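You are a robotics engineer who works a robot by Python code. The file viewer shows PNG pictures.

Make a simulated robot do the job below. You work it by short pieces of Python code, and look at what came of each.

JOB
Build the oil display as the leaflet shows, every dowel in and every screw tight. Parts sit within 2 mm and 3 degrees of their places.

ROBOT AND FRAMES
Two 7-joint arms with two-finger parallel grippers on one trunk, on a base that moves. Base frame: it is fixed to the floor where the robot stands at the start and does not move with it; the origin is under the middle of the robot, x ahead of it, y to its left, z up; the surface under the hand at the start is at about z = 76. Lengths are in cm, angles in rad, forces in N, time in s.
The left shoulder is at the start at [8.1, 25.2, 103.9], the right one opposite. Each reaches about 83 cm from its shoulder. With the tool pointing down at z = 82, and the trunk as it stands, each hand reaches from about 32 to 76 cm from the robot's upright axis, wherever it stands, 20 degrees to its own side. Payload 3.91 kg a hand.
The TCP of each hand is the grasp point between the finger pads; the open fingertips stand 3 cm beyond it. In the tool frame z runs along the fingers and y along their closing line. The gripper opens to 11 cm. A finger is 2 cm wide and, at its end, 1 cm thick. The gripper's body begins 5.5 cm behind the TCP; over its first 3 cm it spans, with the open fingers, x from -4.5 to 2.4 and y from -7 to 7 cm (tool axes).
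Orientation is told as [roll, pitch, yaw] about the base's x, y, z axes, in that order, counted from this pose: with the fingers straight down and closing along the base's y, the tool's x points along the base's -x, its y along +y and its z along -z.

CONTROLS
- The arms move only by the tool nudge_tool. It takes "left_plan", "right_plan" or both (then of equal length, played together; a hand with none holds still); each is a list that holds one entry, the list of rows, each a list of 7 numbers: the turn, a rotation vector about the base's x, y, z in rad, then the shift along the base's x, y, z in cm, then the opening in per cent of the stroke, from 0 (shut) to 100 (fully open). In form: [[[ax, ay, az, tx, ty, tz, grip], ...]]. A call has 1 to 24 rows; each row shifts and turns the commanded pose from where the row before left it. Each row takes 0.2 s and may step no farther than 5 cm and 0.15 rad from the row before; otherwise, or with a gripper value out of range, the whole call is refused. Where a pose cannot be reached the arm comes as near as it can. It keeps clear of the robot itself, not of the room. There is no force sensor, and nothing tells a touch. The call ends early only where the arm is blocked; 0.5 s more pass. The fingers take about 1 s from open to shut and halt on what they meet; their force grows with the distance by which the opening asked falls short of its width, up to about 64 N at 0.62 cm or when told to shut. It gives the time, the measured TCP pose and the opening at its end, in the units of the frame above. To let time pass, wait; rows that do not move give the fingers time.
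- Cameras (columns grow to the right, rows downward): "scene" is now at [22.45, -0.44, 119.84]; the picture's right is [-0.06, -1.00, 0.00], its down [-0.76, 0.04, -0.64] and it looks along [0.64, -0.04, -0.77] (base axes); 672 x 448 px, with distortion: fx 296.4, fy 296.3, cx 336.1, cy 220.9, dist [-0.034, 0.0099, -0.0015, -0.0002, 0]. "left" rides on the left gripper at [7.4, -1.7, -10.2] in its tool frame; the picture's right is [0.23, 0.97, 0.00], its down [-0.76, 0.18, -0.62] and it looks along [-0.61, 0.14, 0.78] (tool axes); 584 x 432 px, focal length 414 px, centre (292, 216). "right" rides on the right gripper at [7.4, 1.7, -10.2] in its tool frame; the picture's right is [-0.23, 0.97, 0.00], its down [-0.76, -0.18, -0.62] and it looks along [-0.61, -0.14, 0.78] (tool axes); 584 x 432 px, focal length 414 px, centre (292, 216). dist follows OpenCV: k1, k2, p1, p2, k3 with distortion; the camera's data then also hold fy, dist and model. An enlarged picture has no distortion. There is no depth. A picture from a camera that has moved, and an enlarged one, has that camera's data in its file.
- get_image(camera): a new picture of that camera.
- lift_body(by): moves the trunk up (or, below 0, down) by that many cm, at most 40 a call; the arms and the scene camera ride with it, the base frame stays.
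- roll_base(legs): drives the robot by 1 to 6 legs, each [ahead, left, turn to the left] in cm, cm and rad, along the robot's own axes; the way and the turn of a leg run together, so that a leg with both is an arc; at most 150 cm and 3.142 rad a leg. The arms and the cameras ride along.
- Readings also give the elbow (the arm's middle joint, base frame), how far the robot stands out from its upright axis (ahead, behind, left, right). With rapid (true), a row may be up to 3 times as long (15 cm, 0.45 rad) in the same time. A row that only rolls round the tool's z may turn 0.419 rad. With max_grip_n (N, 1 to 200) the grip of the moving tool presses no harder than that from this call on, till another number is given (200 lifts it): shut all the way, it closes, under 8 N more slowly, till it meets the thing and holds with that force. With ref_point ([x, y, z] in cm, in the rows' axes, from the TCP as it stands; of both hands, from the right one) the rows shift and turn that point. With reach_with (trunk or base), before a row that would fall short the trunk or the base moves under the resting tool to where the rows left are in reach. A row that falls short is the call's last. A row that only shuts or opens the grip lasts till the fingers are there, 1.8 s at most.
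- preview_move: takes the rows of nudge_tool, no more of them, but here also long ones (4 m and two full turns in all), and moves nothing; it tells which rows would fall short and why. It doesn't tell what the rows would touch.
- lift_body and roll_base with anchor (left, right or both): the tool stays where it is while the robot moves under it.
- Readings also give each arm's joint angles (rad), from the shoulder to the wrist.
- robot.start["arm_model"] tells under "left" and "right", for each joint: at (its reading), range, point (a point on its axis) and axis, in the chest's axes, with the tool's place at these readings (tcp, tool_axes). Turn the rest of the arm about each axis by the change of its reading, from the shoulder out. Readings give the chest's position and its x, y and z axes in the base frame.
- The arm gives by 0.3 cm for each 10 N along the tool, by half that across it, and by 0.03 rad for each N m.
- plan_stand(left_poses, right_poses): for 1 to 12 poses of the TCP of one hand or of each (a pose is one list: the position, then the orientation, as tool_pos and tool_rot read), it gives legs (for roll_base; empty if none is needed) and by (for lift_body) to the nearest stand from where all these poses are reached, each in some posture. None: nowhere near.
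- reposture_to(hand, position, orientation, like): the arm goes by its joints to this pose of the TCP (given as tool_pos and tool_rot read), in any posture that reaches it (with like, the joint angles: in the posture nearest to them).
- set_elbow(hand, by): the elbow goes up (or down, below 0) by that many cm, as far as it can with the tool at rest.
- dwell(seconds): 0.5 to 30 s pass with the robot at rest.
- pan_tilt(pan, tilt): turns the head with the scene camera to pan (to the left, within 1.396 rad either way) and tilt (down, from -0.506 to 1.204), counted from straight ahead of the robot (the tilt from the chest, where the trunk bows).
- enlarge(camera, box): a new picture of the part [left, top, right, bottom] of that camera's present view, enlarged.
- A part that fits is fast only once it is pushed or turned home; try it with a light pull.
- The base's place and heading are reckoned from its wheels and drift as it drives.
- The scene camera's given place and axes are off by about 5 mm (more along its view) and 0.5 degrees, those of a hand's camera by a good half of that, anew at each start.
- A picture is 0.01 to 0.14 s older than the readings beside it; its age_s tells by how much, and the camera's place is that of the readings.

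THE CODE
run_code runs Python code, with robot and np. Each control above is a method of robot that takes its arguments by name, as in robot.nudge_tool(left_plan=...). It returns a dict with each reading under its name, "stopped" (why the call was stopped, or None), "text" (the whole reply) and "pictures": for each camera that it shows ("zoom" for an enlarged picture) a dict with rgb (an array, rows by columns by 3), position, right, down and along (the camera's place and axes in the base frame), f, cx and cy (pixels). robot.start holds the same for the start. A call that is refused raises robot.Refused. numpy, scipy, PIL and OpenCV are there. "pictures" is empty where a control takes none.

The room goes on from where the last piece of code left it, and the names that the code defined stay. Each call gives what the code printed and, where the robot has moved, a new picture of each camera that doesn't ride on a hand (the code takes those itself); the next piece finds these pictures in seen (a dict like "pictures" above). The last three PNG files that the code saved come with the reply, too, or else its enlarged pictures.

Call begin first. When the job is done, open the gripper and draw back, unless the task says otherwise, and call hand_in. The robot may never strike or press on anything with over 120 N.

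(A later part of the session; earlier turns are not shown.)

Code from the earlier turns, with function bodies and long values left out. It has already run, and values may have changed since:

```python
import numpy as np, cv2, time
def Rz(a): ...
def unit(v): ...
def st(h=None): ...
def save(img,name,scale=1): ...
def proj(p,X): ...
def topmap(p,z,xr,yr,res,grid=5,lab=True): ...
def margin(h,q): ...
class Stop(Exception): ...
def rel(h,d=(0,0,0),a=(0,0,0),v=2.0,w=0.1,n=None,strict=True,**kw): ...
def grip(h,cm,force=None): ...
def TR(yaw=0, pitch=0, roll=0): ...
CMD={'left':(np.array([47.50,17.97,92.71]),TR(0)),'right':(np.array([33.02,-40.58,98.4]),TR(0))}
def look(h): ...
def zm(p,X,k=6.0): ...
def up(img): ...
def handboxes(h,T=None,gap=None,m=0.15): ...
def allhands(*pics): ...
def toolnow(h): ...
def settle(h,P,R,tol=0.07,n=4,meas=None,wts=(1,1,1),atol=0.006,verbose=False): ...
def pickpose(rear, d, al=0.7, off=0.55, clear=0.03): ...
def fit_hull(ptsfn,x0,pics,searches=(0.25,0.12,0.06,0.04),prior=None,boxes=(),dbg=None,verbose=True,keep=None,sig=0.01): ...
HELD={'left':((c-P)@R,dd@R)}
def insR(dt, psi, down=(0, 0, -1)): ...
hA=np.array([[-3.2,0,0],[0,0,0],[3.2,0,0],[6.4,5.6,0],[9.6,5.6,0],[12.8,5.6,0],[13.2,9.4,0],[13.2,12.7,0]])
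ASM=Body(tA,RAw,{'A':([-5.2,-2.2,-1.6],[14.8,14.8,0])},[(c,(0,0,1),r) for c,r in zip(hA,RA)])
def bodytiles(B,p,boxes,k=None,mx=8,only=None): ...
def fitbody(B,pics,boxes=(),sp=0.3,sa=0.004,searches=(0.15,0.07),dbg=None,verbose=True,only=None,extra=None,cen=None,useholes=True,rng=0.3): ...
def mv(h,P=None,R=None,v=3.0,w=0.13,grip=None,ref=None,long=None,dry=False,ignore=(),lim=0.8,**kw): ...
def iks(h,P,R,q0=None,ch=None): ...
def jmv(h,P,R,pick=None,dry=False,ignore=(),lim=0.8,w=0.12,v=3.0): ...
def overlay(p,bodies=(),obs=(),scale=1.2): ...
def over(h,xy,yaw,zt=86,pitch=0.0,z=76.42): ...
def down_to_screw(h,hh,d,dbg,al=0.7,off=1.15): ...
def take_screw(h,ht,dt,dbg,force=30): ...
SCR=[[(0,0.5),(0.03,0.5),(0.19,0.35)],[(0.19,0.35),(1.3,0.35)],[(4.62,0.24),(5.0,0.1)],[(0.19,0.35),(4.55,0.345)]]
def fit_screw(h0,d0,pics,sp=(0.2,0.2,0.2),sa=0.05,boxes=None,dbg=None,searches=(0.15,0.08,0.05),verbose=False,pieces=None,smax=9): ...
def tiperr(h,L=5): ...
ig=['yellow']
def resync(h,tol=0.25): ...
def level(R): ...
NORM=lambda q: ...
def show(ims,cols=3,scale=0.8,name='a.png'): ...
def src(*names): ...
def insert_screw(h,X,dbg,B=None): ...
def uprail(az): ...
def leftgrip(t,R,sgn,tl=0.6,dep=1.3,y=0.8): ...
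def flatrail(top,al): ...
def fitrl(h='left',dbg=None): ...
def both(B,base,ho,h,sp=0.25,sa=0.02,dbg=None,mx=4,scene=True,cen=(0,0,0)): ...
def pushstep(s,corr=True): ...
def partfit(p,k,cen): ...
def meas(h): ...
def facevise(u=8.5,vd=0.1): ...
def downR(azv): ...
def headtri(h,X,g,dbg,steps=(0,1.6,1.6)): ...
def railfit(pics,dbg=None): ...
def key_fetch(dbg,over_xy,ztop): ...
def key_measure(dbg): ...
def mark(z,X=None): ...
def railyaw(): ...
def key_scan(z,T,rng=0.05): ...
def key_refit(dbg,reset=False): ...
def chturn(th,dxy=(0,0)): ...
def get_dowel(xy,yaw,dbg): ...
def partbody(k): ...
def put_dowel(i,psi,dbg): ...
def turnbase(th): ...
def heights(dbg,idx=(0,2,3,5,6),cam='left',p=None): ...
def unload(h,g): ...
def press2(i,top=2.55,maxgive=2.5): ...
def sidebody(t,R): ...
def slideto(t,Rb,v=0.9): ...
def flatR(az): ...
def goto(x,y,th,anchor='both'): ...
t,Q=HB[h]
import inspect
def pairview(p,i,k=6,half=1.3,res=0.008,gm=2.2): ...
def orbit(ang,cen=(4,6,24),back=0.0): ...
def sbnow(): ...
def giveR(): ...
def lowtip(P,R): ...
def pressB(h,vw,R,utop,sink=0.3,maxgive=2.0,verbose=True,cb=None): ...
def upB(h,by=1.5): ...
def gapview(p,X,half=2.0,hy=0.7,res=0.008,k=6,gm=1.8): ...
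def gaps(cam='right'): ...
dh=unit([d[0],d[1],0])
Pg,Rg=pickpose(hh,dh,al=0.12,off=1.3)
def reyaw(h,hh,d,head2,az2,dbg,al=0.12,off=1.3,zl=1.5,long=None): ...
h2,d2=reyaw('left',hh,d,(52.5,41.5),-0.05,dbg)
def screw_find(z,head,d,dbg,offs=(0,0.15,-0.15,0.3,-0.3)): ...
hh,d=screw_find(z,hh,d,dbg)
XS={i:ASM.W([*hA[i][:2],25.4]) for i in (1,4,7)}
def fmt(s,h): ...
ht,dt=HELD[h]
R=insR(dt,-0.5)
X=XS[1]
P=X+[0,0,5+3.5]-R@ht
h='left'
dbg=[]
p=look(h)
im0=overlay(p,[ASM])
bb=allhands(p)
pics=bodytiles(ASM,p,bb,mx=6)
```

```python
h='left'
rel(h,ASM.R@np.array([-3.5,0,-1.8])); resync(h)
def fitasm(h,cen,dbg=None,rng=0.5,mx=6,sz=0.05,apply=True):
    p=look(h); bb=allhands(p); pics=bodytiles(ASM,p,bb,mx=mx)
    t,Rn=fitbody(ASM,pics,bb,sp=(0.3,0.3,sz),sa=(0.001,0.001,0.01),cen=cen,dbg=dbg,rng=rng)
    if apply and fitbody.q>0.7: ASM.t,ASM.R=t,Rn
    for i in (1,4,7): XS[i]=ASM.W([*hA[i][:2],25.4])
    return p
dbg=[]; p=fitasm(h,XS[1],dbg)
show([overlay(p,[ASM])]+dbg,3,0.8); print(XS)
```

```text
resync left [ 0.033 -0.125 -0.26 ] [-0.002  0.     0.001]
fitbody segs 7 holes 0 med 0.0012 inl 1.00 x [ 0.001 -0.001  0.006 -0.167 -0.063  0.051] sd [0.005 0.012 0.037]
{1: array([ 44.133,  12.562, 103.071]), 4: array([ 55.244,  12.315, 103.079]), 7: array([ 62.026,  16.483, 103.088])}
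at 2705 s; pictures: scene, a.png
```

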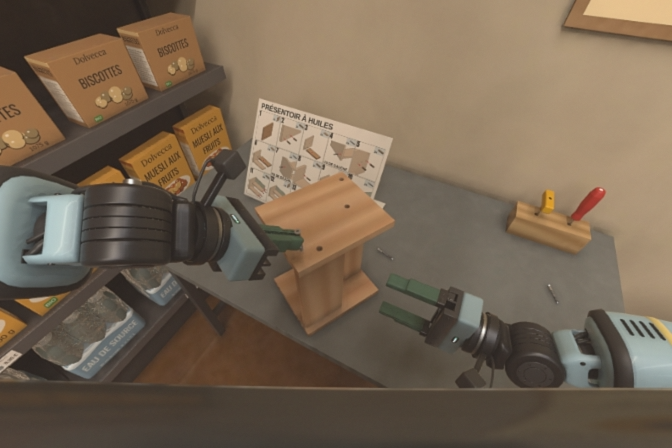

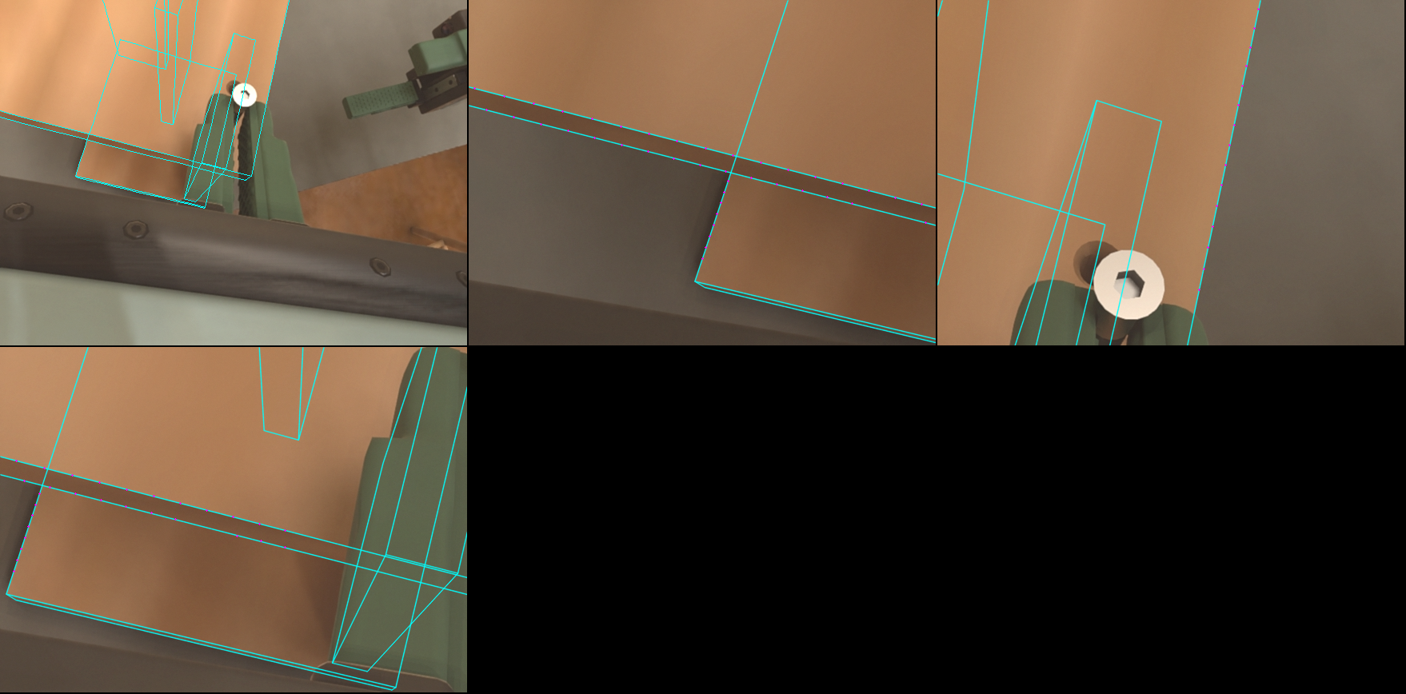

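```python
h='left'; dbg=[]
ASM.R=level(ASM.R); ASM.t=XS[1]-[0,0,25.4]; print(ASM.t)
rel(h,ASM.R@np.array([3.5,0,-0.3]))
r=insert_screw(h,XS[1],dbg)
show(dbg,2,0.9); print(tiperr(h) if False else '')
```

```text
[44.133 12.562 77.671]
  peg err [-0.141 -0.01  -1.077] tilt [ 0.001 -0.   ] q 1.00 nh 0 [ 0.043  0.07  -0.017]
  peg err [-0.198 -0.041 -0.017] tilt [0.001 0.001] q 1.00 nh 0 [ 0.003  0.005 -0.001]
  peg err [ 0.131 -0.031 -0.057] tilt [0.001 0.001] q 1.00 nh 0 [-0.01  -0.016  0.004]
  peg err [0.024 0.041 0.179] tilt [0.001 0.   ] q 1.00 nh 0 [ 0.01   0.016 -0.004]
  peg err [-0.02   0.115 -0.107] tilt [0.001 0.   ] q 1.00 nh 0 [ 0.018  0.03  -0.007]
  peg err [ 0.058 -0.086 -0.046] tilt [0.001 0.001] q 1.00 nh 0 [ 0.024  0.04  -0.01 ]
Traceback (most recent call last):
  File "code312", line 4, in <module>
    r=insert_screw(h,XS[1],dbg)
  File "code167", line 6, in insert_screw
    if np.hypot(*e[:2])>0.1: raise Stop('servo poor')
                             ^^^^^^^^^^^^^^^^^^^^^^^^
Stop: servo poor
at 2708 s; pictures: scene, 6845_zoom.png, 6848_zoom.png, 6851_zoom.png
```

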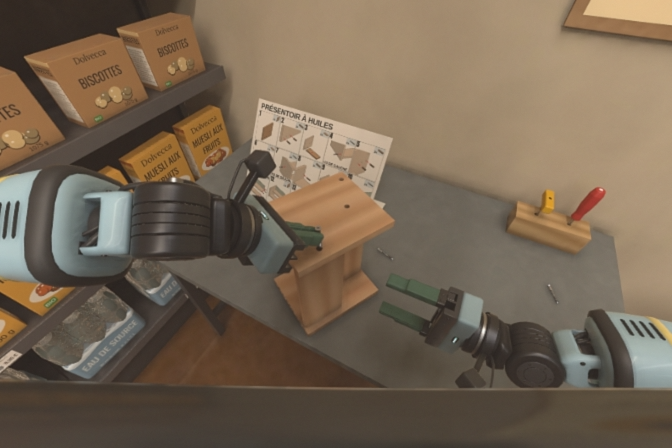

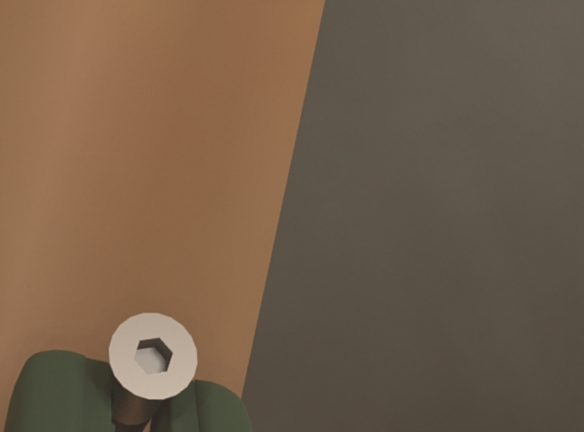

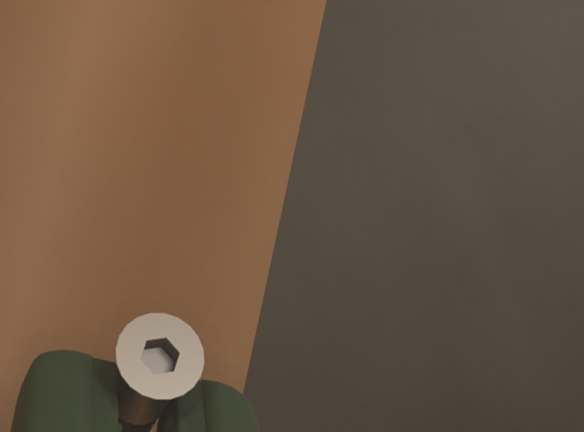

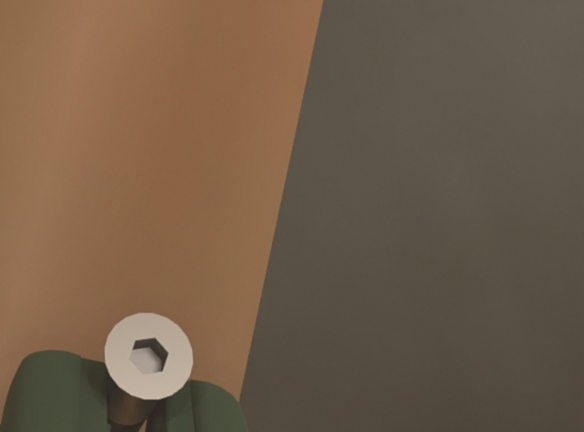

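```python
def tipnow(h,X):
    P,R=toolnow(h); ht,dt=HELD[h]; return P+R@(ht+5*dt)-X, P-CMD[h][0]
def lower_screw(h,X,deep=1.85,first=(0,0)):
    e,off=tipnow(h,X); print('start',e,off); bad=0
    for k in range(12):
        s=min(0.4,e[2]+deep+0.02)
        lat=-e[:2]*0.5 if (e[2]>-0.6 and np.hypot(*e[:2])>0.06) else np.zeros(2)
        rel(h,[*lat,-s],v=0.3); e,g=tipnow(h,X); g=g-off; print('  tip',e,'give',g)
        if g[2]>0.45 or e[2]<-deep+0.06: break
    return e,g
e,g=lower_screw('left',XS[1])
p=look('left'); pr=look('right'); ps=look('scene')
show([up(zm(p,XS[1]+[0,0,2],3)),zm(ps,XS[1]+[0,0,2],6)['rgb'][:432,:584]],2,1)
```

```text
start [-0.027  0.138  0.334] [ 0.02  -0.012  0.094]
  tip [-0.059  0.058 -0.099] give [-0.043 -0.007 -0.033]
  tip [ 0.083  0.057 -0.215] give [0.056 0.01  0.248]
  tip [ 0.081  0.076 -0.234] give [0.04  0.082 0.597]
at 2710 s; pictures: scene, a.png
```

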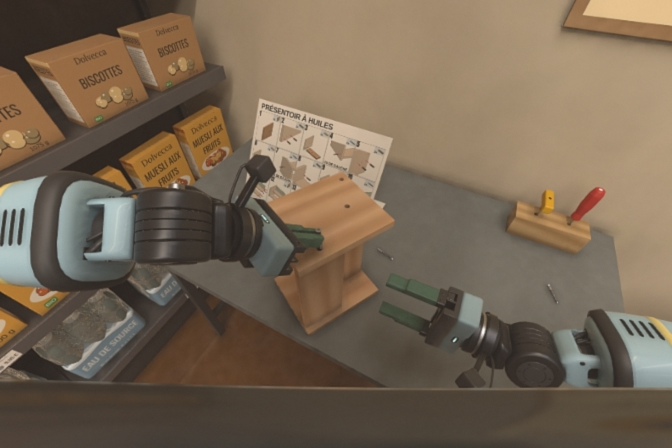

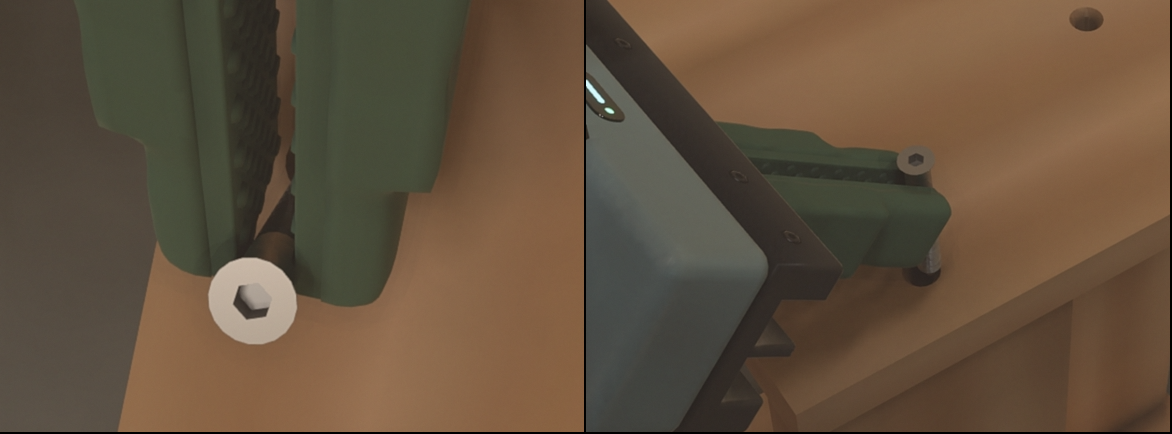

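```python
h='left'
rel(h,(0,0,1.1),v=0.5); print(tipnow(h,XS[1]))
rel('right',(0,0,6)); resync('right')
def sideview(p,X,half=1.5,hy=3.2,res=0.012,k=5,gm=1.8,c=2.3):
    Xc=X+[0,0,c]; z=zm(p,Xc,k); d=X-p['position']; n=np.array([0,0,1.]); ex=unit(np.cross(d,n))
    xs=np.arange(-half,half,res); ys=np.arange(hy,-hy,-res)
    G=Xc+xs[None,:,None]*ex+ys[:,None,None]*n
    uv=proj(z,G.reshape(-1,3)).reshape(len(ys),len(xs),2).astype(np.float32)
    im=np.clip(cv2.remap(z['rgb'],uv[...,0],uv[...,1],cv2.INTER_CUBIC)*gm,0,255).astype(np.uint8)
    for x in np.arange(-1,1.01,0.2):
        u=int(round((x+half)/res)); cv2.line(im,(u,im.shape[0]-(25 if abs(x)<0.01 else 10)),(u,im.shape[0]),(0,255,255),1)
    u=int(round(half/res))
    for v in range(0,im.shape[0],12): im[v:v+2,u]=(0,255,255)
    cv2.putText(im,'ex(%.2f,%.2f)'%tuple(ex[:2]),(3,14),0,0.5,(255,255,255),1)
    return im
pr=look('right'); ps=look('scene'); pl=look('left')
show([sideview(pr,XS[1],k=3),sideview(ps,XS[1],k=6),up(zm(pl,XS[1]+[0,0,4],4))[:, 170:420]],3,1.5) if False else None
a=sideview(pr,XS[1],k=3); b=sideview(ps,XS[1],k=6); save(np.hstack([a,b]),'a.png',1.6); save(pr,'b.png')
```

```text
(array([0.03 , 0.028, 0.163]), array([0.084, 0.   , 0.028]))
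at 2712 s; pictures: scene, a.png, b.png
```

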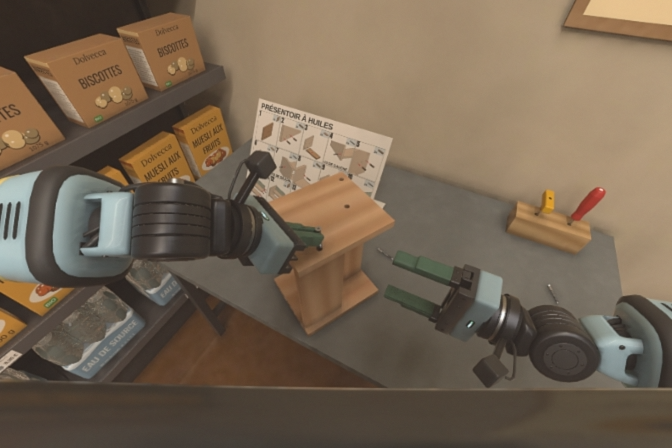

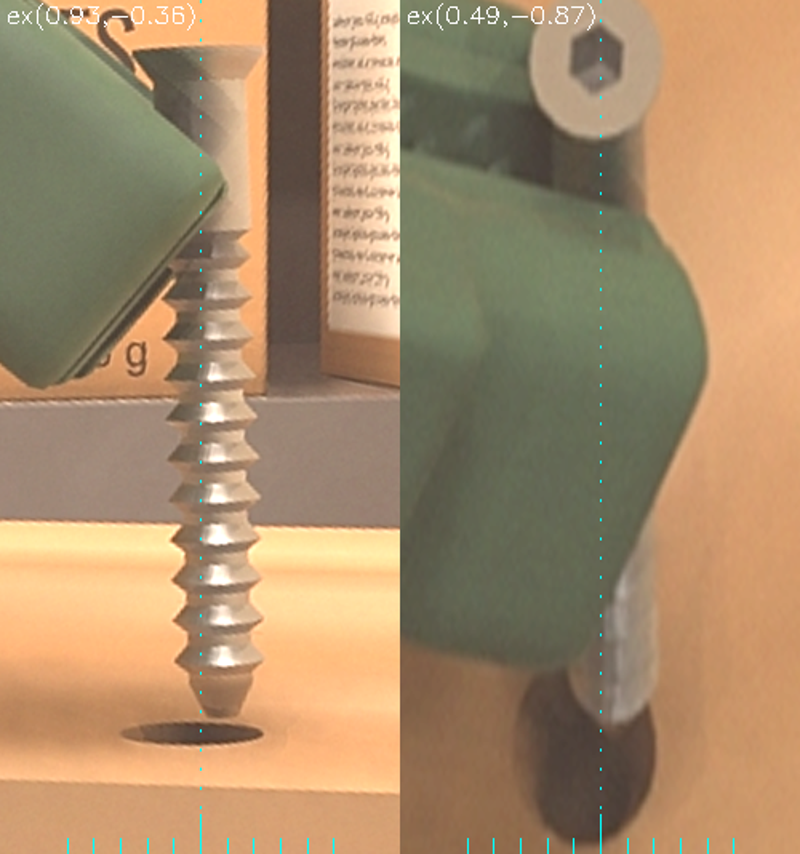

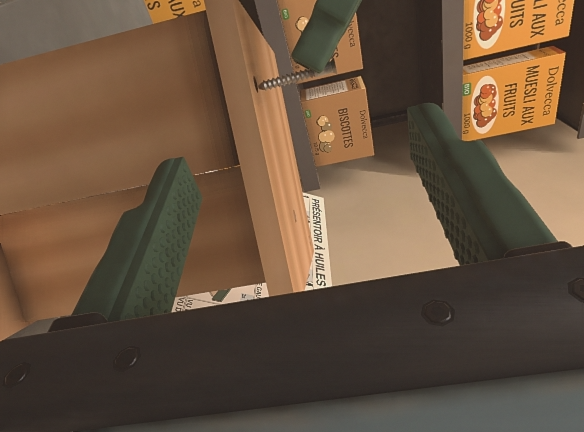

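```python
h='left'; X=XS[1]
P,R=toolnow(h); dw=unit(np.array([0.034,-0.010,-1])); tip=X+[0.178,-0.124,0.13]
HELD[h]=((tip-5*dw-P)@R,dw@R); print(HELD[h])
def align_screw(h,X,hgt=0.2,n=3):
    for k in range(n):
        P,R=toolnow(h); ht,dt=HELD[h]; tip=P+R@(ht+5*dt); a=np.cross(R@dt,[0,0,-1]); e=X+[0,0,hgt]-tip; print('  e',e,'a',a)
        if np.hypot(*e[:2])<0.06 and np.linalg.norm(a)<0.01: break
        if np.linalg.norm(a)<0.006: a=a*0
        rel(h,e*(1 if k==0 else 0.6)-np.cross(a,tip-P),a,v=0.4)
align_screw(h,X); print(tipnow(h,X))
pr=look('right'); ps=look('scene')
a=sideview(pr,XS[1],k=3); b=sideview(ps,XS[1],k=6); save(np.hstack([a,b]),'a.png',1.6)
```

```text
(array([1.627, 0.125, 2.047]), array([-0.739, -0.026,  0.673]))
  e [-0.178  0.124  0.07 ] a [0.01  0.034 0.   ]
  e [ 0.018  0.128 -0.126] a [0.001 0.002 0.   ]
  e [ 0.119 -0.021 -0.012] a [0.001 0.001 0.   ]
(array([ 0.016, -0.011,  0.21 ]), array([ 0.025, -0.062,  0.097]))
at 2714 s; pictures: scene, a.png
```

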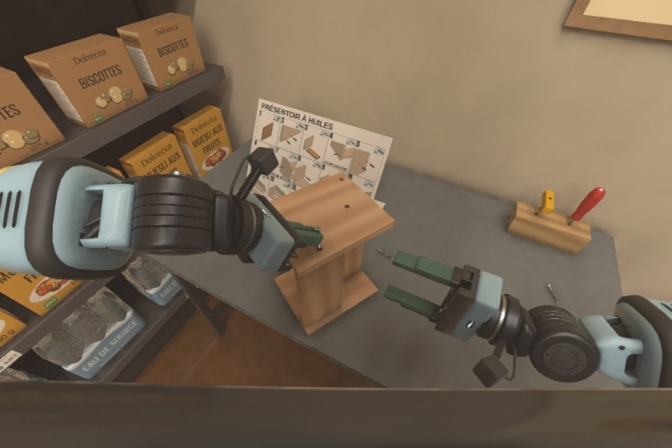

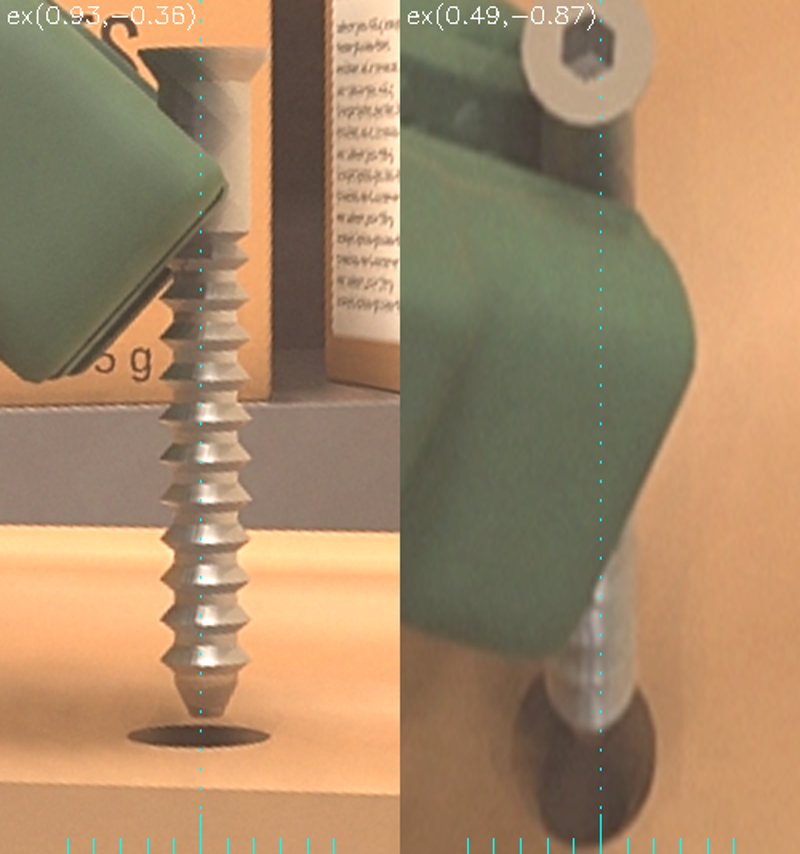

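```python
h='left'; X=XS[1]
P,R=toolnow(h); ht,dt=HELD[h]; HELD[h]=(ht+np.array([0.03,-0.02,-0.06])@R,dt)
e,g=lower_screw(h,X)
pr=look('right'); ps=look('scene')
a=sideview(pr,XS[1],k=3); b=sideview(ps,XS[1],k=6); save(np.hstack([a,b]),'a.png',1.3)
```

```text
start [ 0.046 -0.031  0.15 ] [ 0.025 -0.062  0.097]
  tip [ 0.021  0.069 -0.4  ] give [-0.021  0.095 -0.148]
  tip [ 0.033  0.076 -0.673] give [-0.003  0.137 -0.022]
  tip [ 0.047  0.05  -1.018] give [0.014 0.115 0.032]
  tip [ 0.037 -0.024 -1.481] give [-0.001  0.04  -0.033]
  tip [ 0.088 -0.075 -1.859] give [ 0.05  -0.008 -0.023]
at 2717 s; pictures: scene, a.png
```

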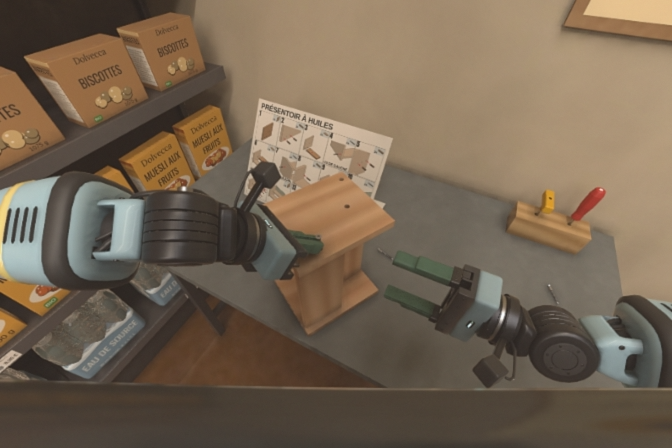

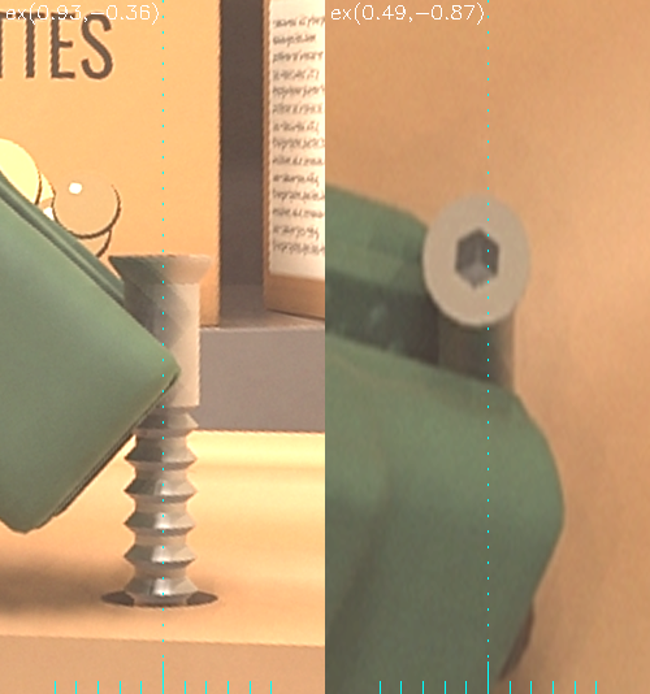

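```python
h='left'; X=XS[1]
e0,off=tipnow(h,X)
rel(h,(0,0,-0.25),v=0.2); e,g=tipnow(h,X); print(e,g-off)
rel(h,(0,0,max(0,(g-off)[2]-0.05)))
grip(h,2.4); zt=CMD[h][1][:,2].copy(); zh=unit([zt[0],zt[1],0]); rel(h,-zh*2.5+[0,0,0.5],v=1); rel(h,-zh*2+[0,0,5]); resync(h)
def setscrew(i,g):
    lo=np.array([hA[i][0]-0.5,hA[i][1]-0.5,25.4]); hi=np.array([hA[i][0]+0.5,hA[i][1]+0.5,25.4+g]); SCR[i]=(lo,hi) if g>0.05 else None
    ASM.extra=[v for v in SCR.values() if v is not None]
SCR={}; setscrew(1,3.15)
pr=look('right'); ps=look('scene')
a=sideview(pr,XS[1],k=3); b=sideview(ps,XS[1],k=6); save(np.hstack([a,b]),'a.png',1.3)
```

```text
[ 0.031 -0.067 -1.868] [-0.072  0.009  0.235]
at 2721 s; pictures: scene, a.png
```

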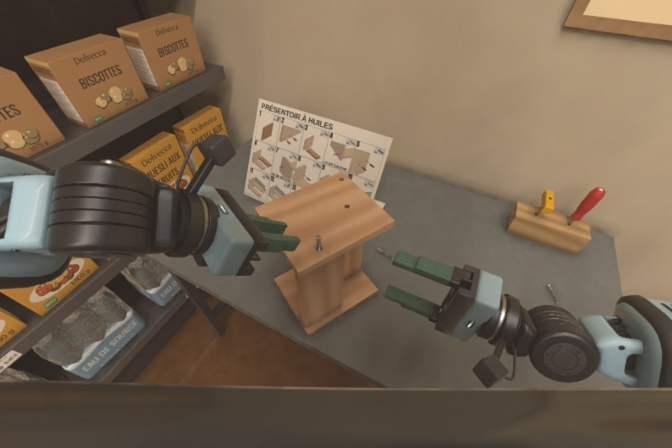

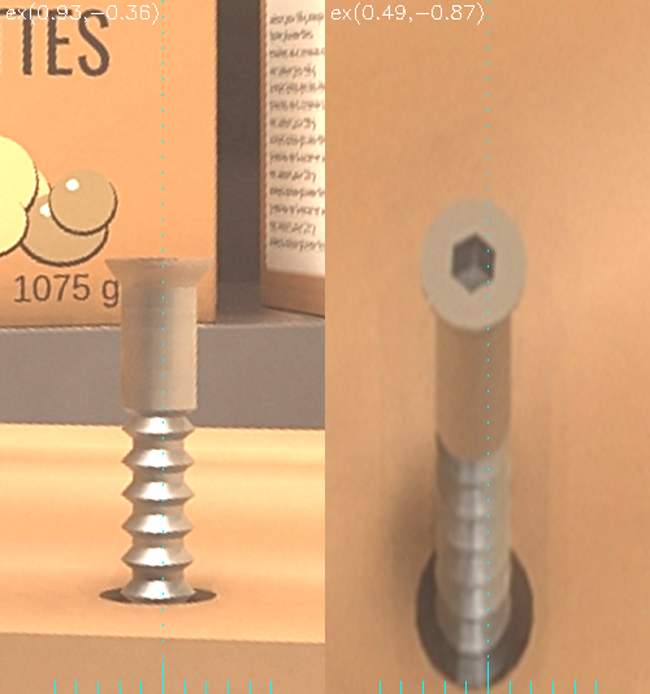

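```python
st()
h='right'
print(jmv(h,[60,-18,103],TR(0.6,0.4),dry=True,pick=lambda q:NORM(q) and q[1]<1.1))
print(jmv('left',[38,36,112],TR(-0.3,0.5),dry=True,pick=lambda q:NORM(q) and abs(q[6])<1.5))
```

```text
left [37.75, 16.0, 111.77] [0.039, 0.831, 2.692] gap 2.41 q [1.618, 0.941, -1.452, 2.475, 1.005, -0.974, -2.351] elb [9.03, 48.99, 122.65]
right [42.22, -2.84, 105.93] [1.569, -0.002, -0.027] gap 8.0 q [1.187, 1.18, -1.728, 2.368, 1.487, 0.34, 1.028] elb [43.77, -50.72, 116.55]

False
clear [(5.8, 'tip', 'ASM', 0), (8.2, 'finger', 'ASM', 0), (13.0, 'body', 'ASM', 0), (13.6, 'tip', 'otherarm', 0), (14.5, 'finger', 'otherarm', 0)] q [ 1.501  1.169 -1.166  2.101  1.484 -1.283  0.197]
ok [ 1.456  1.161 -1.112  2.101  1.475 -1.304  0.195] 30 True
True
at 2721 s; pictures: scene
```

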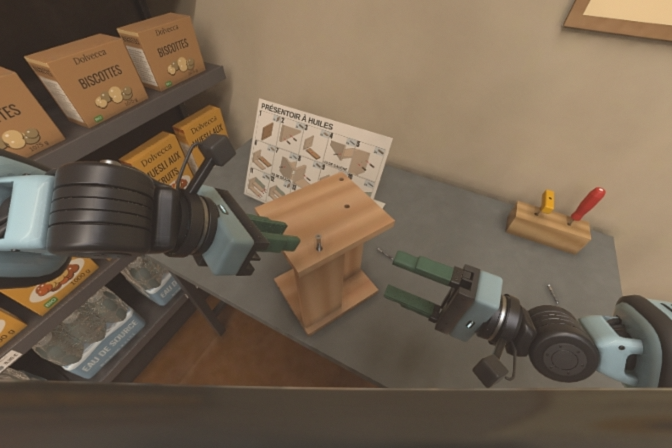

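```python
jmv('left',[38,36,112],TR(-0.3,0.5),pick=lambda q:NORM(q) and abs(q[6])<1.5); resync('left')
h='right'
for P,R in (([60,-18,103],TR(0.6,0.4)),([66,-15,100],TR(0.6,0.3)),([68,-10,95],TR(0.6,0.2))):
    print(P,[(q.round(1).tolist(),round(float(margin(h,q).min()),2)) for q in iks(h,np.array(P,float),R)])
print(jmv(h,[66,-15,100],TR(0.6,0.3),dry=True,pick=NORM))
```

```text
jmv left [ 1.46  1.16 -1.11  2.1   1.47 -1.3   0.19] -> [ 1.52  1.17 -1.17  2.1   1.49 -1.29  0.2 ]
  resync left [ 0.073 -0.121  0.252] [-0.002 -0.001 -0.002]
[60, -18, 103] [([1.5, 1.2, -1.4, 2.2, 1.2, -1.3, 0.8], 0.32), ([1.5, 1.3, -1.5, 2.2, -2.0, 1.2, -2.3], 0.32)]
[66, -15, 100] [([2.2, 0.9, -2.3, 1.9, 1.5, -0.9, 0.8], 0.22), ([1.6, 1.0, -1.5, 1.9, -1.9, 1.2, -2.5], 0.54)]
[68, -10, 95] [([2.0, 0.7, -2.3, 1.6, 1.7, -0.8, 0.7], 0.23), ([1.5, 0.8, -1.6, 1.6, -1.8, 1.2, -2.5], 0.5), ([1.0, 0.7, -0.8, 1.6, 0.9, -1.6, 0.4], 0.36)]
clear [(5.4, 'tip', 'ASM', 5), (6.3, 'finger', 'ASM', 7), (7.6, 'body', 'ASM', 8), (14.0, 'wrist', 'ASM', 7), (14.8, 'tip', 'table', 7)] q [ 2.293  0.821 -2.535  1.861  1.558 -0.733  0.777]
ok [ 2.176  0.912 -2.348  1.861  1.479 -0.86   0.768] 15 False
True
at 2727 s; pictures: scene
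```

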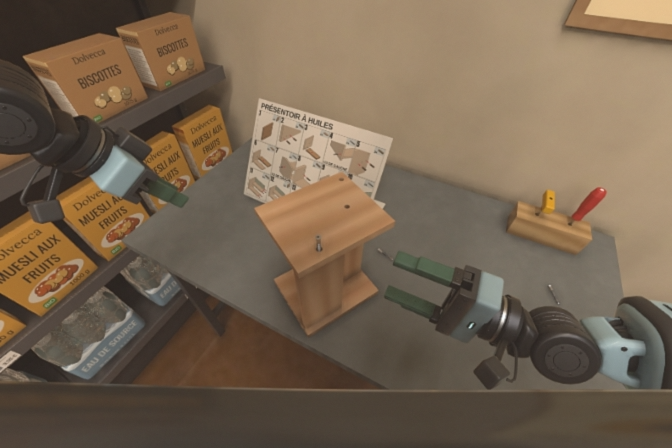

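```python
h='right'
grip(h,3)
mv(h,[54,-10,106],Rz(-0.6)@CMD[h][1]); st(h)
if jmv(h,[62,-18,101],TR(0.6,0.4),dry=True,pick=lambda q:NORM(q) and q[0]<2):
    jmv(h,[62,-18,101],TR(0.6,0.4),pick=lambda q:NORM(q) and q[0]<2); resync(h); st(h)
```

```text
right [54.02, -9.95, 106.02] [1.57, -0.002, -0.622] gap 2.98 q [1.155, 1.306, -1.695, 2.36, 2.089, 0.728, 0.541] elb [41.4, -53.94, 118.13]
clear [(10.6, 'tip', 'ASM', 0), (12.8, 'finger', 'ASM', 0), (16.2, 'body', 'ASM', 16), (21.5, 'camera', 'ASM', 0), (21.9, 'tip', 'table', 16)] q [ 2.28   1.099 -2.536  1.787 -1.014  0.639  2.972]
ok [ 1.904  1.199 -1.967  2.103  1.191 -1.042  0.839] 17 True
jmv right [ 1.9   1.2  -1.97  2.1   1.19 -1.04  0.84] -> [ 0.82  1.07 -0.66  2.1   1.01 -1.48  0.62]
right [62.12, -18.08, 101.02] [0.001, -0.405, 0.595] gap 2.98 q [0.822, 1.066, -0.663, 2.103, 1.011, -1.475, 0.616] elb [43.17, -49.53, 112.02]
at 2735 s; pictures: scene
```

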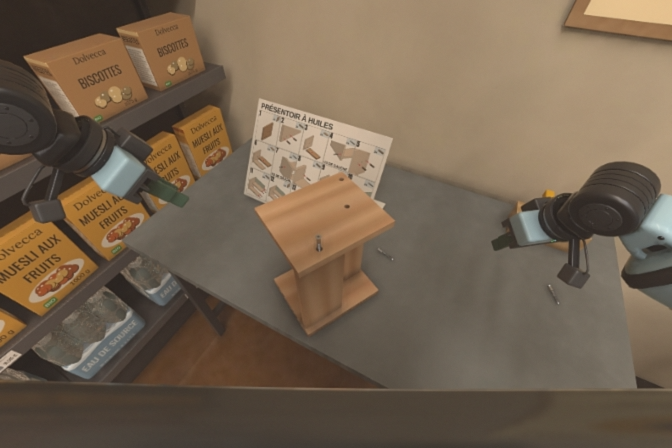

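```python
h='right'
P,R=over(h,(67.2,5.5),1.16,zt=88,pitch=0.1); print(P)
mv(h,[67,-8,97],TR(1.16,0.1))
if mv(h,P,R,dry=True):
    mv(h,P,R); st(h)
    p=look(h); z=zm(p,np.array([67.2,5.5,76.4]),2.0)
    save(topmap(z,76.4,(63,71),(1.5,9.5),0.0125,grid=1),'a.png'); save(overlay(p,[ASM],['leaflet']),'b.png')
```

```text
[65.337  2.719 88.   ]
clear [(1.6, 'body', 'ASM', 4), (3.5, 'wrist', 'ASM', 4), (4.4, 'forearm', 'ASM', 4), (5.7, 'finger', 'ASM', 4), (6.2, 'body', 'leaflet', 4)] q [ 1.137  0.332 -1.032  1.182  0.933 -1.506 -0.06 ]
right [65.18, 2.49, 88.07] [-0.001, -0.099, 1.158] gap 2.98 q [1.126, 0.335, -1.021, 1.197, 0.922, -1.515, -0.056] elb [48.2, -25.57, 107.46]
at 2738 s; pictures: scene, a.png, b.png
```

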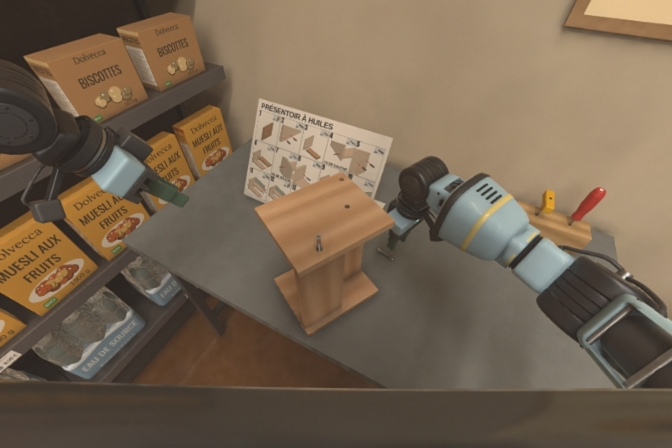

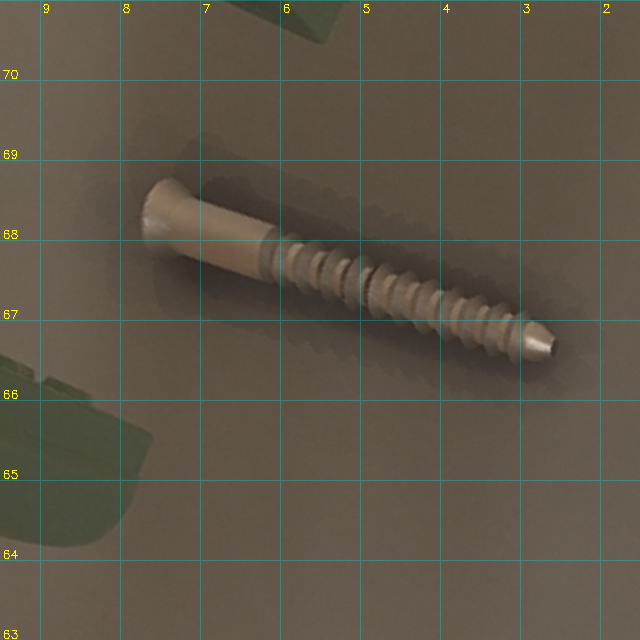

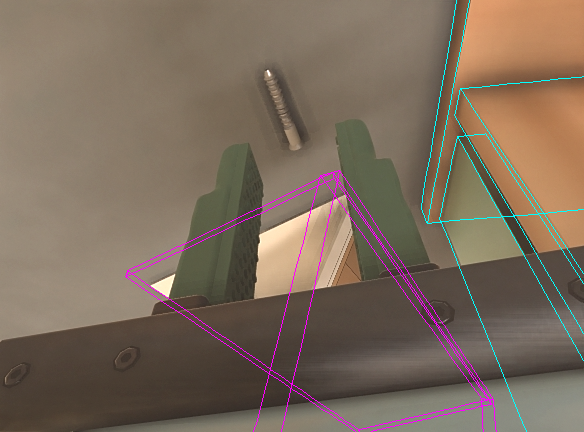

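```python
def down_to_screw2(h,hh,d,dbg,al=0.12,off=1.3,flip=False,app=4):
    dh=unit([d[0],d[1],0]); Pg,Rg=pickpose(hh+dh*(2*off+2.1)*flip,-dh if flip else dh,al=al,off=off)
    grip(h,2.2); ig=[('tip','table'),('finger','table')]
    mv(h,Pg+[0,0,app],Rg,ref=(0,0,3)); mv(h,Pg+[0,0,1.0],Rg,v=1.5,ignore=ig,lim=0.3)
    def meas(h):
        p=look(h); P,R=p['tool']; z=zm(p,hh+(2.5 if flip else 1.5)*d,3.5 if flip else 4.5); meas.d=[]
        h2,d2=fit_screw(hh,d,[z],sp=(0.05,0.2,0.2),sa=0.005,dbg=meas.d,boxes=handboxes(h,p['tool'],m=0.05)); e=h2-hh
        if fit_hull.q>0.6 and np.linalg.norm(e)<0.3: P=P-e*[1,1,0.6]
        else: print('  weak screw fit',fit_hull.q,e)
        return P,R
    settle(h,Pg+[0,0,0.9],Rg,tol=0.1,atol=0.015,n=2,meas=meas)
    rel(h,(0,0,-0.9),v=0.3)
    e,a=settle(h,Pg,Rg,tol=0.06,atol=0.02,wts=(0.3,0.3,1),n=3,meas=meas); print('at grasp, err',e); dbg.append(up(meas.d[0]))
def reyaw(h,hh,d,head2,az2,dbg,al=0.12,off=1.3,zl=1.5,long=None,flip=False,via=None):
    down_to_screw2(h,hh,d,dbg,al=al,off=off,flip=flip)
    Pg,Rg=CMD[h][0].copy(),CMD[h][1].copy(); Pm=toolnow(h)[0]
    g=grip(h,0,25); print('gap',g)
    if not 0.35<g<0.8: dbg.append(up(look(h))); raise Stop('gap %.2f'%g)
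    rel(h,(0,0,zl),v=0.8); dbg.append(up(look(h)))
    Q=Rz(az2-np.arctan2(d[1],d[0])); h2=np.r_[head2,hh[2]]; P2=h2+Q@(Pg-hh); R2=Q@Rg; ig=[('tip','table'),('finger','table')]
    reyaw.st=(P2,R2,h2+Q@(Pm-hh),h2,Q@d)
    if via is not None: mv(h,[*via,Pg[2]+zl],Rg,v=2,ignore=ig)
    mv(h,P2+[0,0,zl],R2,v=2,w=0.12,ignore=ig,long=long)
    return laydown(h,dbg)
def laydown(h,dbg):
    P2,R2,Pt,h2,d2=reyaw.st; settle(h,Pt+[0,0,0.6],R2,tol=0.1,atol=0.015,n=2)
    rel(h,(0,0,-0.55),v=0.3); dz=toolnow(h)[0][2]-Pt[2]; print('above',dz)
    if dz>0.06: rel(h,(0,0,-dz))
    grip(h,1.0); grip(h,2.2); dbg.append(up(look(h))); rel(h,(0,0,5),v=1.5); resync(h)
    return h2,d2
dbg=[]; h='right'
hh,d=screw_find(z,np.array([68.3,7.62]),np.array([66.65-68.3,2.55-7.62]),dbg)
dh=unit([d[0],d[1],0]); Pg,Rg=pickpose(hh+dh*4.7,-dh,al=0.12,off=1.3); ig=[('tip','table'),('finger','table')]
print(Pg, mv(h,Pg,Rg,dry=True,ignore=ig))
Q=Rz(0.2-np.arctan2(d[1],d[0])); h2=np.array([66,-12,hh[2]]); print([(q.round(1).tolist(),round(float(margin(h,q).min()),2)) for q in iks(h,h2+Q@(Pg-hh),Q@Rg)])
show(dbg,1,1)
```

```text
Traceback (most recent call last):
  File "code322", line 32, in <module>
    hh,d=screw_find(z,np.array([68.3,7.62]),np.array([66.65-68.3,2.55-7.62]),dbg)
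         ~~~~~~~~~~^^^^^^^^^^^^^^^^^^^^^^^^^^^^^^^^^^^^^^^^^^^^^^^^^^^^^^^^^^^^^^
  File "code306", line 5, in screw_find
    hh,dd=fit_screw(h0,d*5+[0,0,-0.17],[z],sp=(0.15,0.15,0.02),sa=(0.04,0.003),dbg=d_); q=fit_hull.q
          ~~~~~~~~~^^^^^^^^^^^^^^^^^^^^^^^^^^^^^^^^^^^^^^^^^^^^^^^^^^^^^^^^^^^^^^^^^^^
KeyError: 0
at 2738 s; pictures: none, as the robot has not moved
```

```python
src('src','fit_screw')
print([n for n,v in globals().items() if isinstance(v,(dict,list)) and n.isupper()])
```

```text
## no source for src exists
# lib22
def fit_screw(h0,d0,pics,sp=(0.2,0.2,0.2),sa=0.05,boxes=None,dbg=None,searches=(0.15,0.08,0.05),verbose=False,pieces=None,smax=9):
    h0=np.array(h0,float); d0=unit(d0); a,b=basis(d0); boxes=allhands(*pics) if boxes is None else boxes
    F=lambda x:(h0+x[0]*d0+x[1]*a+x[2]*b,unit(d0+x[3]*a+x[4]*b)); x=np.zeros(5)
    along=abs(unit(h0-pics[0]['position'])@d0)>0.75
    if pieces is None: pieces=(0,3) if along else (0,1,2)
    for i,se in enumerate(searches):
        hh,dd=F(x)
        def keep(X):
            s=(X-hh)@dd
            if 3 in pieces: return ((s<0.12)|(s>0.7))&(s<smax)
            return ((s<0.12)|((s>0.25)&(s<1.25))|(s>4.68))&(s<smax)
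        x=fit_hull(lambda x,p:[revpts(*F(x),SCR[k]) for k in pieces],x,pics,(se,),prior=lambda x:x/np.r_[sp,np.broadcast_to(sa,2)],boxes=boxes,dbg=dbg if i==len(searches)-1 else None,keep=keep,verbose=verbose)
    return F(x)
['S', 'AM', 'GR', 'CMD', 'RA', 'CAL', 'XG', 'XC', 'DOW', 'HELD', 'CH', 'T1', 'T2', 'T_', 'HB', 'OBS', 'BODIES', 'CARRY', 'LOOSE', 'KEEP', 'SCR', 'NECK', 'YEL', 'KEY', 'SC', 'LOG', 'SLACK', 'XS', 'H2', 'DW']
at 2738 s; pictures: none, as the robot has not moved
```

```python
STAND=SCR
SCR=[[(0,0.5),(0.03,0.5),(0.19,0.35)],[(0.19,0.35),(1.3,0.35)],[(4.62,0.24),(5.0,0.1)],[(0.19,0.35),(4.55,0.345)]]
def setscrew(i,g):
    lo=np.array([hA[i][0]-0.5,hA[i][1]-0.5,25.4]); hi=np.array([hA[i][0]+0.5,hA[i][1]+0.5,25.4+g]); STAND[i]=(lo,hi) if g>0.05 else None
    ASM.extra=[v for v in STAND.values() if v is not None]
import dis,types
mine=set('names n pl pr ps h e r z1 z2 PL0 RL0 P R pl2 T a C d i1 i2 c0 a0 TGT k c g ga X s yaw pit vw SB0 zt ims p z hh dh Pg Rg W1 h2 d2 dt0 XS fmt b ch psi i ht dt t0 R0_ bb pics t Rn im0 dw tip e0 off zh v m Q ig gaps orbit'.split())
def globs(co):
    s={i.argval for i in dis.get_instructions(co) if i.opname=='LOAD_GLOBAL'}
    for c_ in co.co_consts:
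        if isinstance(c_,types.CodeType): s|=globs(c_)
    return s
for nm,fn in list(globals().items()):
    if inspect.isfunction(fn) and fn.__globals__ is globals():
        u_=globs(fn.__code__)&mine
        if u_: print(nm,u_,end='; ')
dbg=[]; h='right'
hh,d=screw_find(z,np.array([68.3,7.62]),np.array([66.65-68.3,2.55-7.62]),dbg)
dh=unit([d[0],d[1],0]); Pg,Rg=pickpose(hh+dh*4.7,-dh,al=0.12,off=1.3); ig=[('tip','table'),('finger','table')]
print(Pg, mv(h,Pg,Rg,dry=True,ignore=ig))
Q=Rz(0.2-np.arctan2(d[1],d[0])); h2=np.array([66,-12,hh[2]]); print([(q.round(1).tolist(),round(float(margin(h,q).min()),2)) for q in iks(h,h2+Q@(Pg-hh),Q@Rg)])
show(dbg,1,1)
```

```text
rep {'off'}; tiperr {'X'}; boardyaw {'ps', 'X'}; gv {'off', 'h'}; pushstep {'off', 'h'}; slideto {'off', 'h'}; orbit {'PL0', 'RL0'}; sbnow {'h'}; giveR {'h'}; fitasm {'XS'}; screw [68.297  7.588 76.517] [-0.307 -0.951 -0.034] q 0.67
clear [(1.7, 'body', 'ASM', 0), (1.9, 'forearm', 'ASM', 3), (2.6, 'body', 'leaflet', 3), (3.1, 'wrist', 'ASM', 0), (4.2, 'wrist', 'leaflet', 3)] q [ 1.14   0.117 -1.052  0.661  0.921 -1.224 -0.384]
[67.458  4.988 79.173] True
[([1.1, 0.5, -1.2, 0.9, 1.1, -1.4, -2.6], 0.44), ([1.0, -0.3, 0.8, 0.9, -0.8, -1.6, 2.9], 0.07), ([1.1, 0.5, -1.1, 0.9, -2.0, 1.4, 0.6], 0.6), ([1.0, -0.2, 0.7, 0.9, 2.5, 1.6, -0.2], 0.19), ([1.5, 0.5, -2.1, 0.9, 1.9, -1.0, -2.5], 0.47)]
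at 2738 s; pictures: scene, a.png
```

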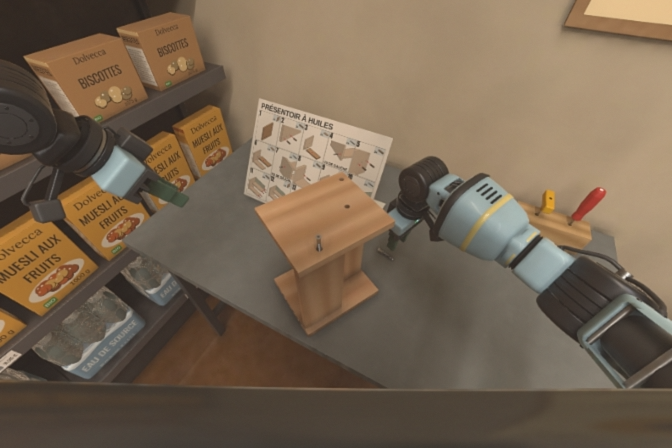

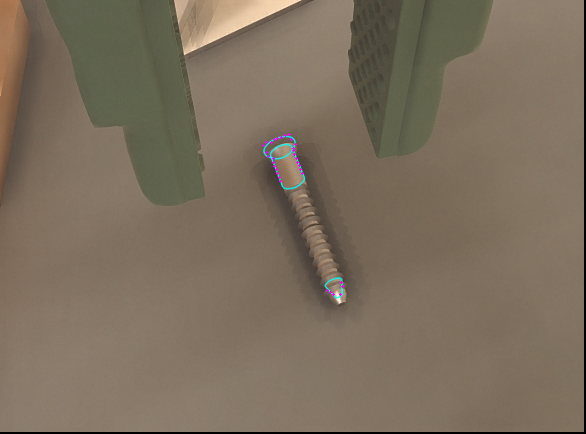

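```python
dbg=[]; h='right'
hh,d=screw_find(z,hh+0.25*d,d,dbg)
h2,d2=reyaw(h,hh,d,(66,-12),0.2,dbg,flip=True,via=(68,-8),long=False)
show(dbg,2,0.9); st(h)
```

```text
screw [68.21   7.348 76.519] [-0.303 -0.953 -0.034] q 0.76
at grasp, err [-0.063 -0.005 -0.009]
gap 0.55
above 0.05367436246926616
right [68.62, -11.71, 84.5] [0.007, -0.116, -2.944] gap 2.22 q [1.204, 0.574, -1.248, 1.087, 1.236, -1.466, -2.45] elb [50.15, -32.88, 110.54]
at 2755 s; pictures: scene, a.png
```

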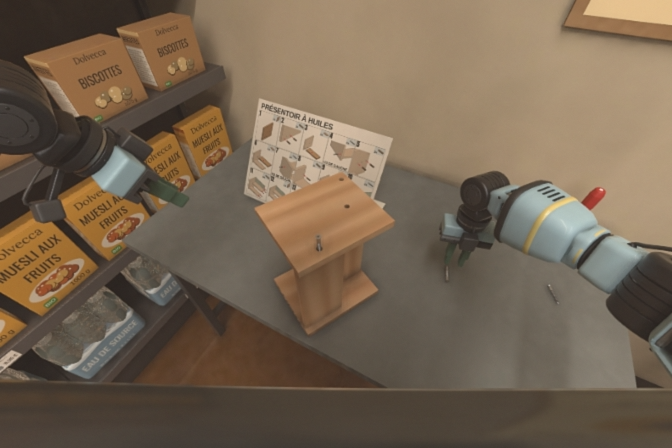

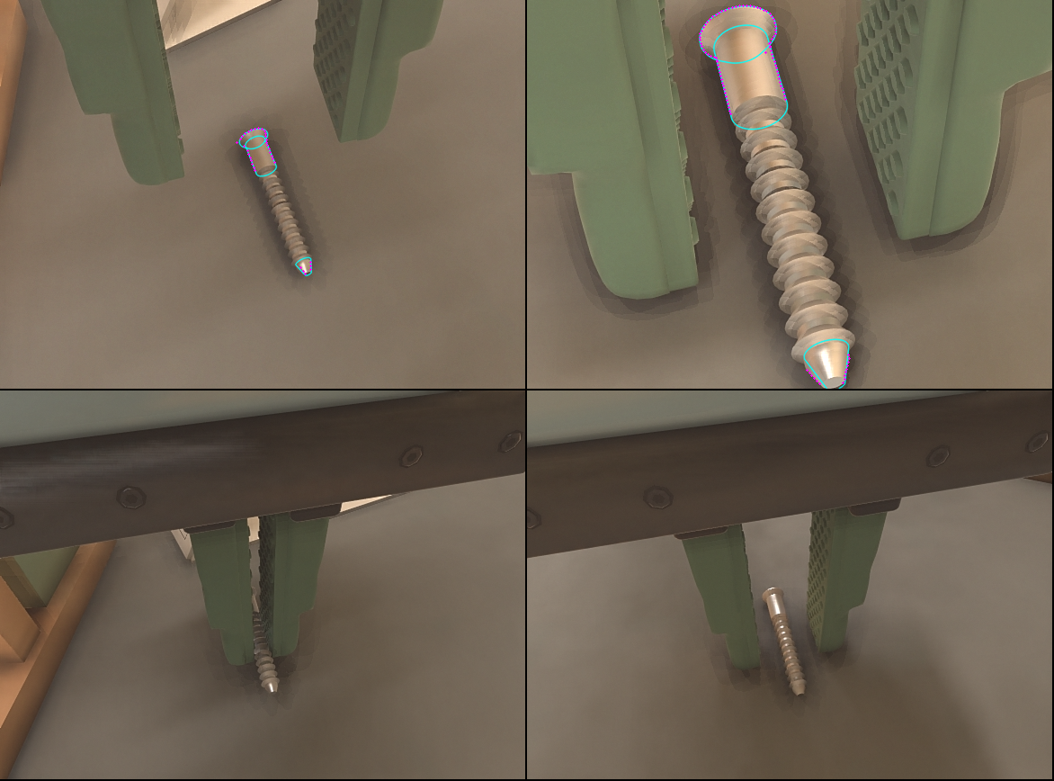

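```python
h='right'; S2NEW=(h2,d2)
P,R=over(h,(73.5,-37.7),0.44,zt=87,pitch=0.1); print(P)
mv(h,CMD[h][0]+[0,0,3]); mv(h,P,R); st(h)
p=look(h); z=zm(p,np.array([73.5,-37.7,76.4]),2.0)
save(topmap(z,76.4,(69.5,77.5),(-41.5,-33.5),0.0125,grid=1),'a.png')
```

```text
[ 70.821 -38.415  87.   ]
right [70.65, -38.35, 86.84] [0.0, -0.101, 0.431] gap 2.22 q [0.822, 1.164, -0.874, 1.361, 1.276, -1.232, 0.103] elb [42.22, -51.8, 113.99]
at 2761 s; pictures: scene, a.png
```

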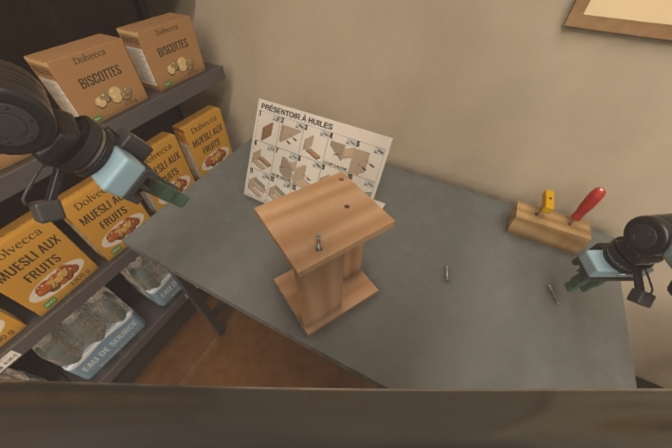

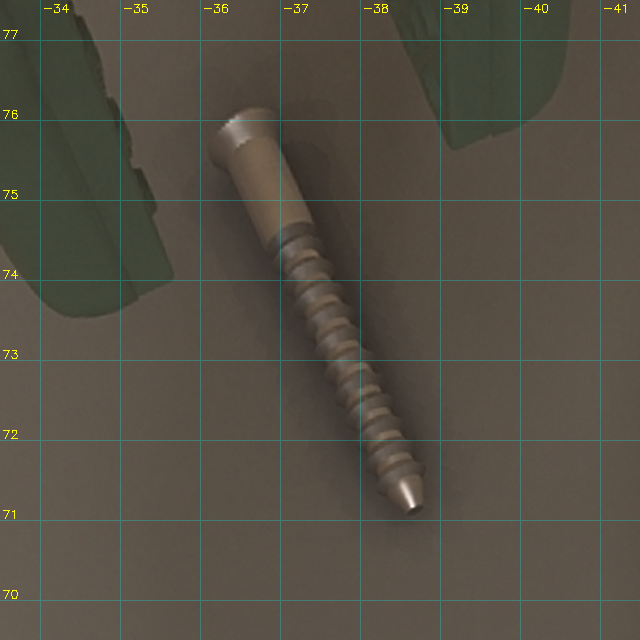

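```python
dbg=[]; h='right'
hh,d=screw_find(z,np.array([75.7,-36.6]),np.array([71.15-75.7,-38.67+36.6]),dbg)
h2,d2=reyaw(h,hh,d,(68,-28),-0.25,dbg,flip=True,long=False); S5NEW=(h2,d2)
show(dbg,2,0.9); st(h)
```

```text
screw [ 75.674 -36.584  76.518] [-0.899 -0.436 -0.034] q 0.77
at grasp, err [0.108 0.017 0.02 ]
gap 0.52
above 0.27942909139575534
  resync right [-0.229  0.341 -0.04 ] [ 0.005 -0.001  0.001]
right [70.63, -28.69, 84.0] [-0.001, -0.124, 2.898] gap 2.18 q [1.056, 0.895, -1.089, 1.129, 1.323, -1.405, -2.321] elb [47.0, -43.53, 111.33]
at 2776 s; pictures: scene, a.png
```

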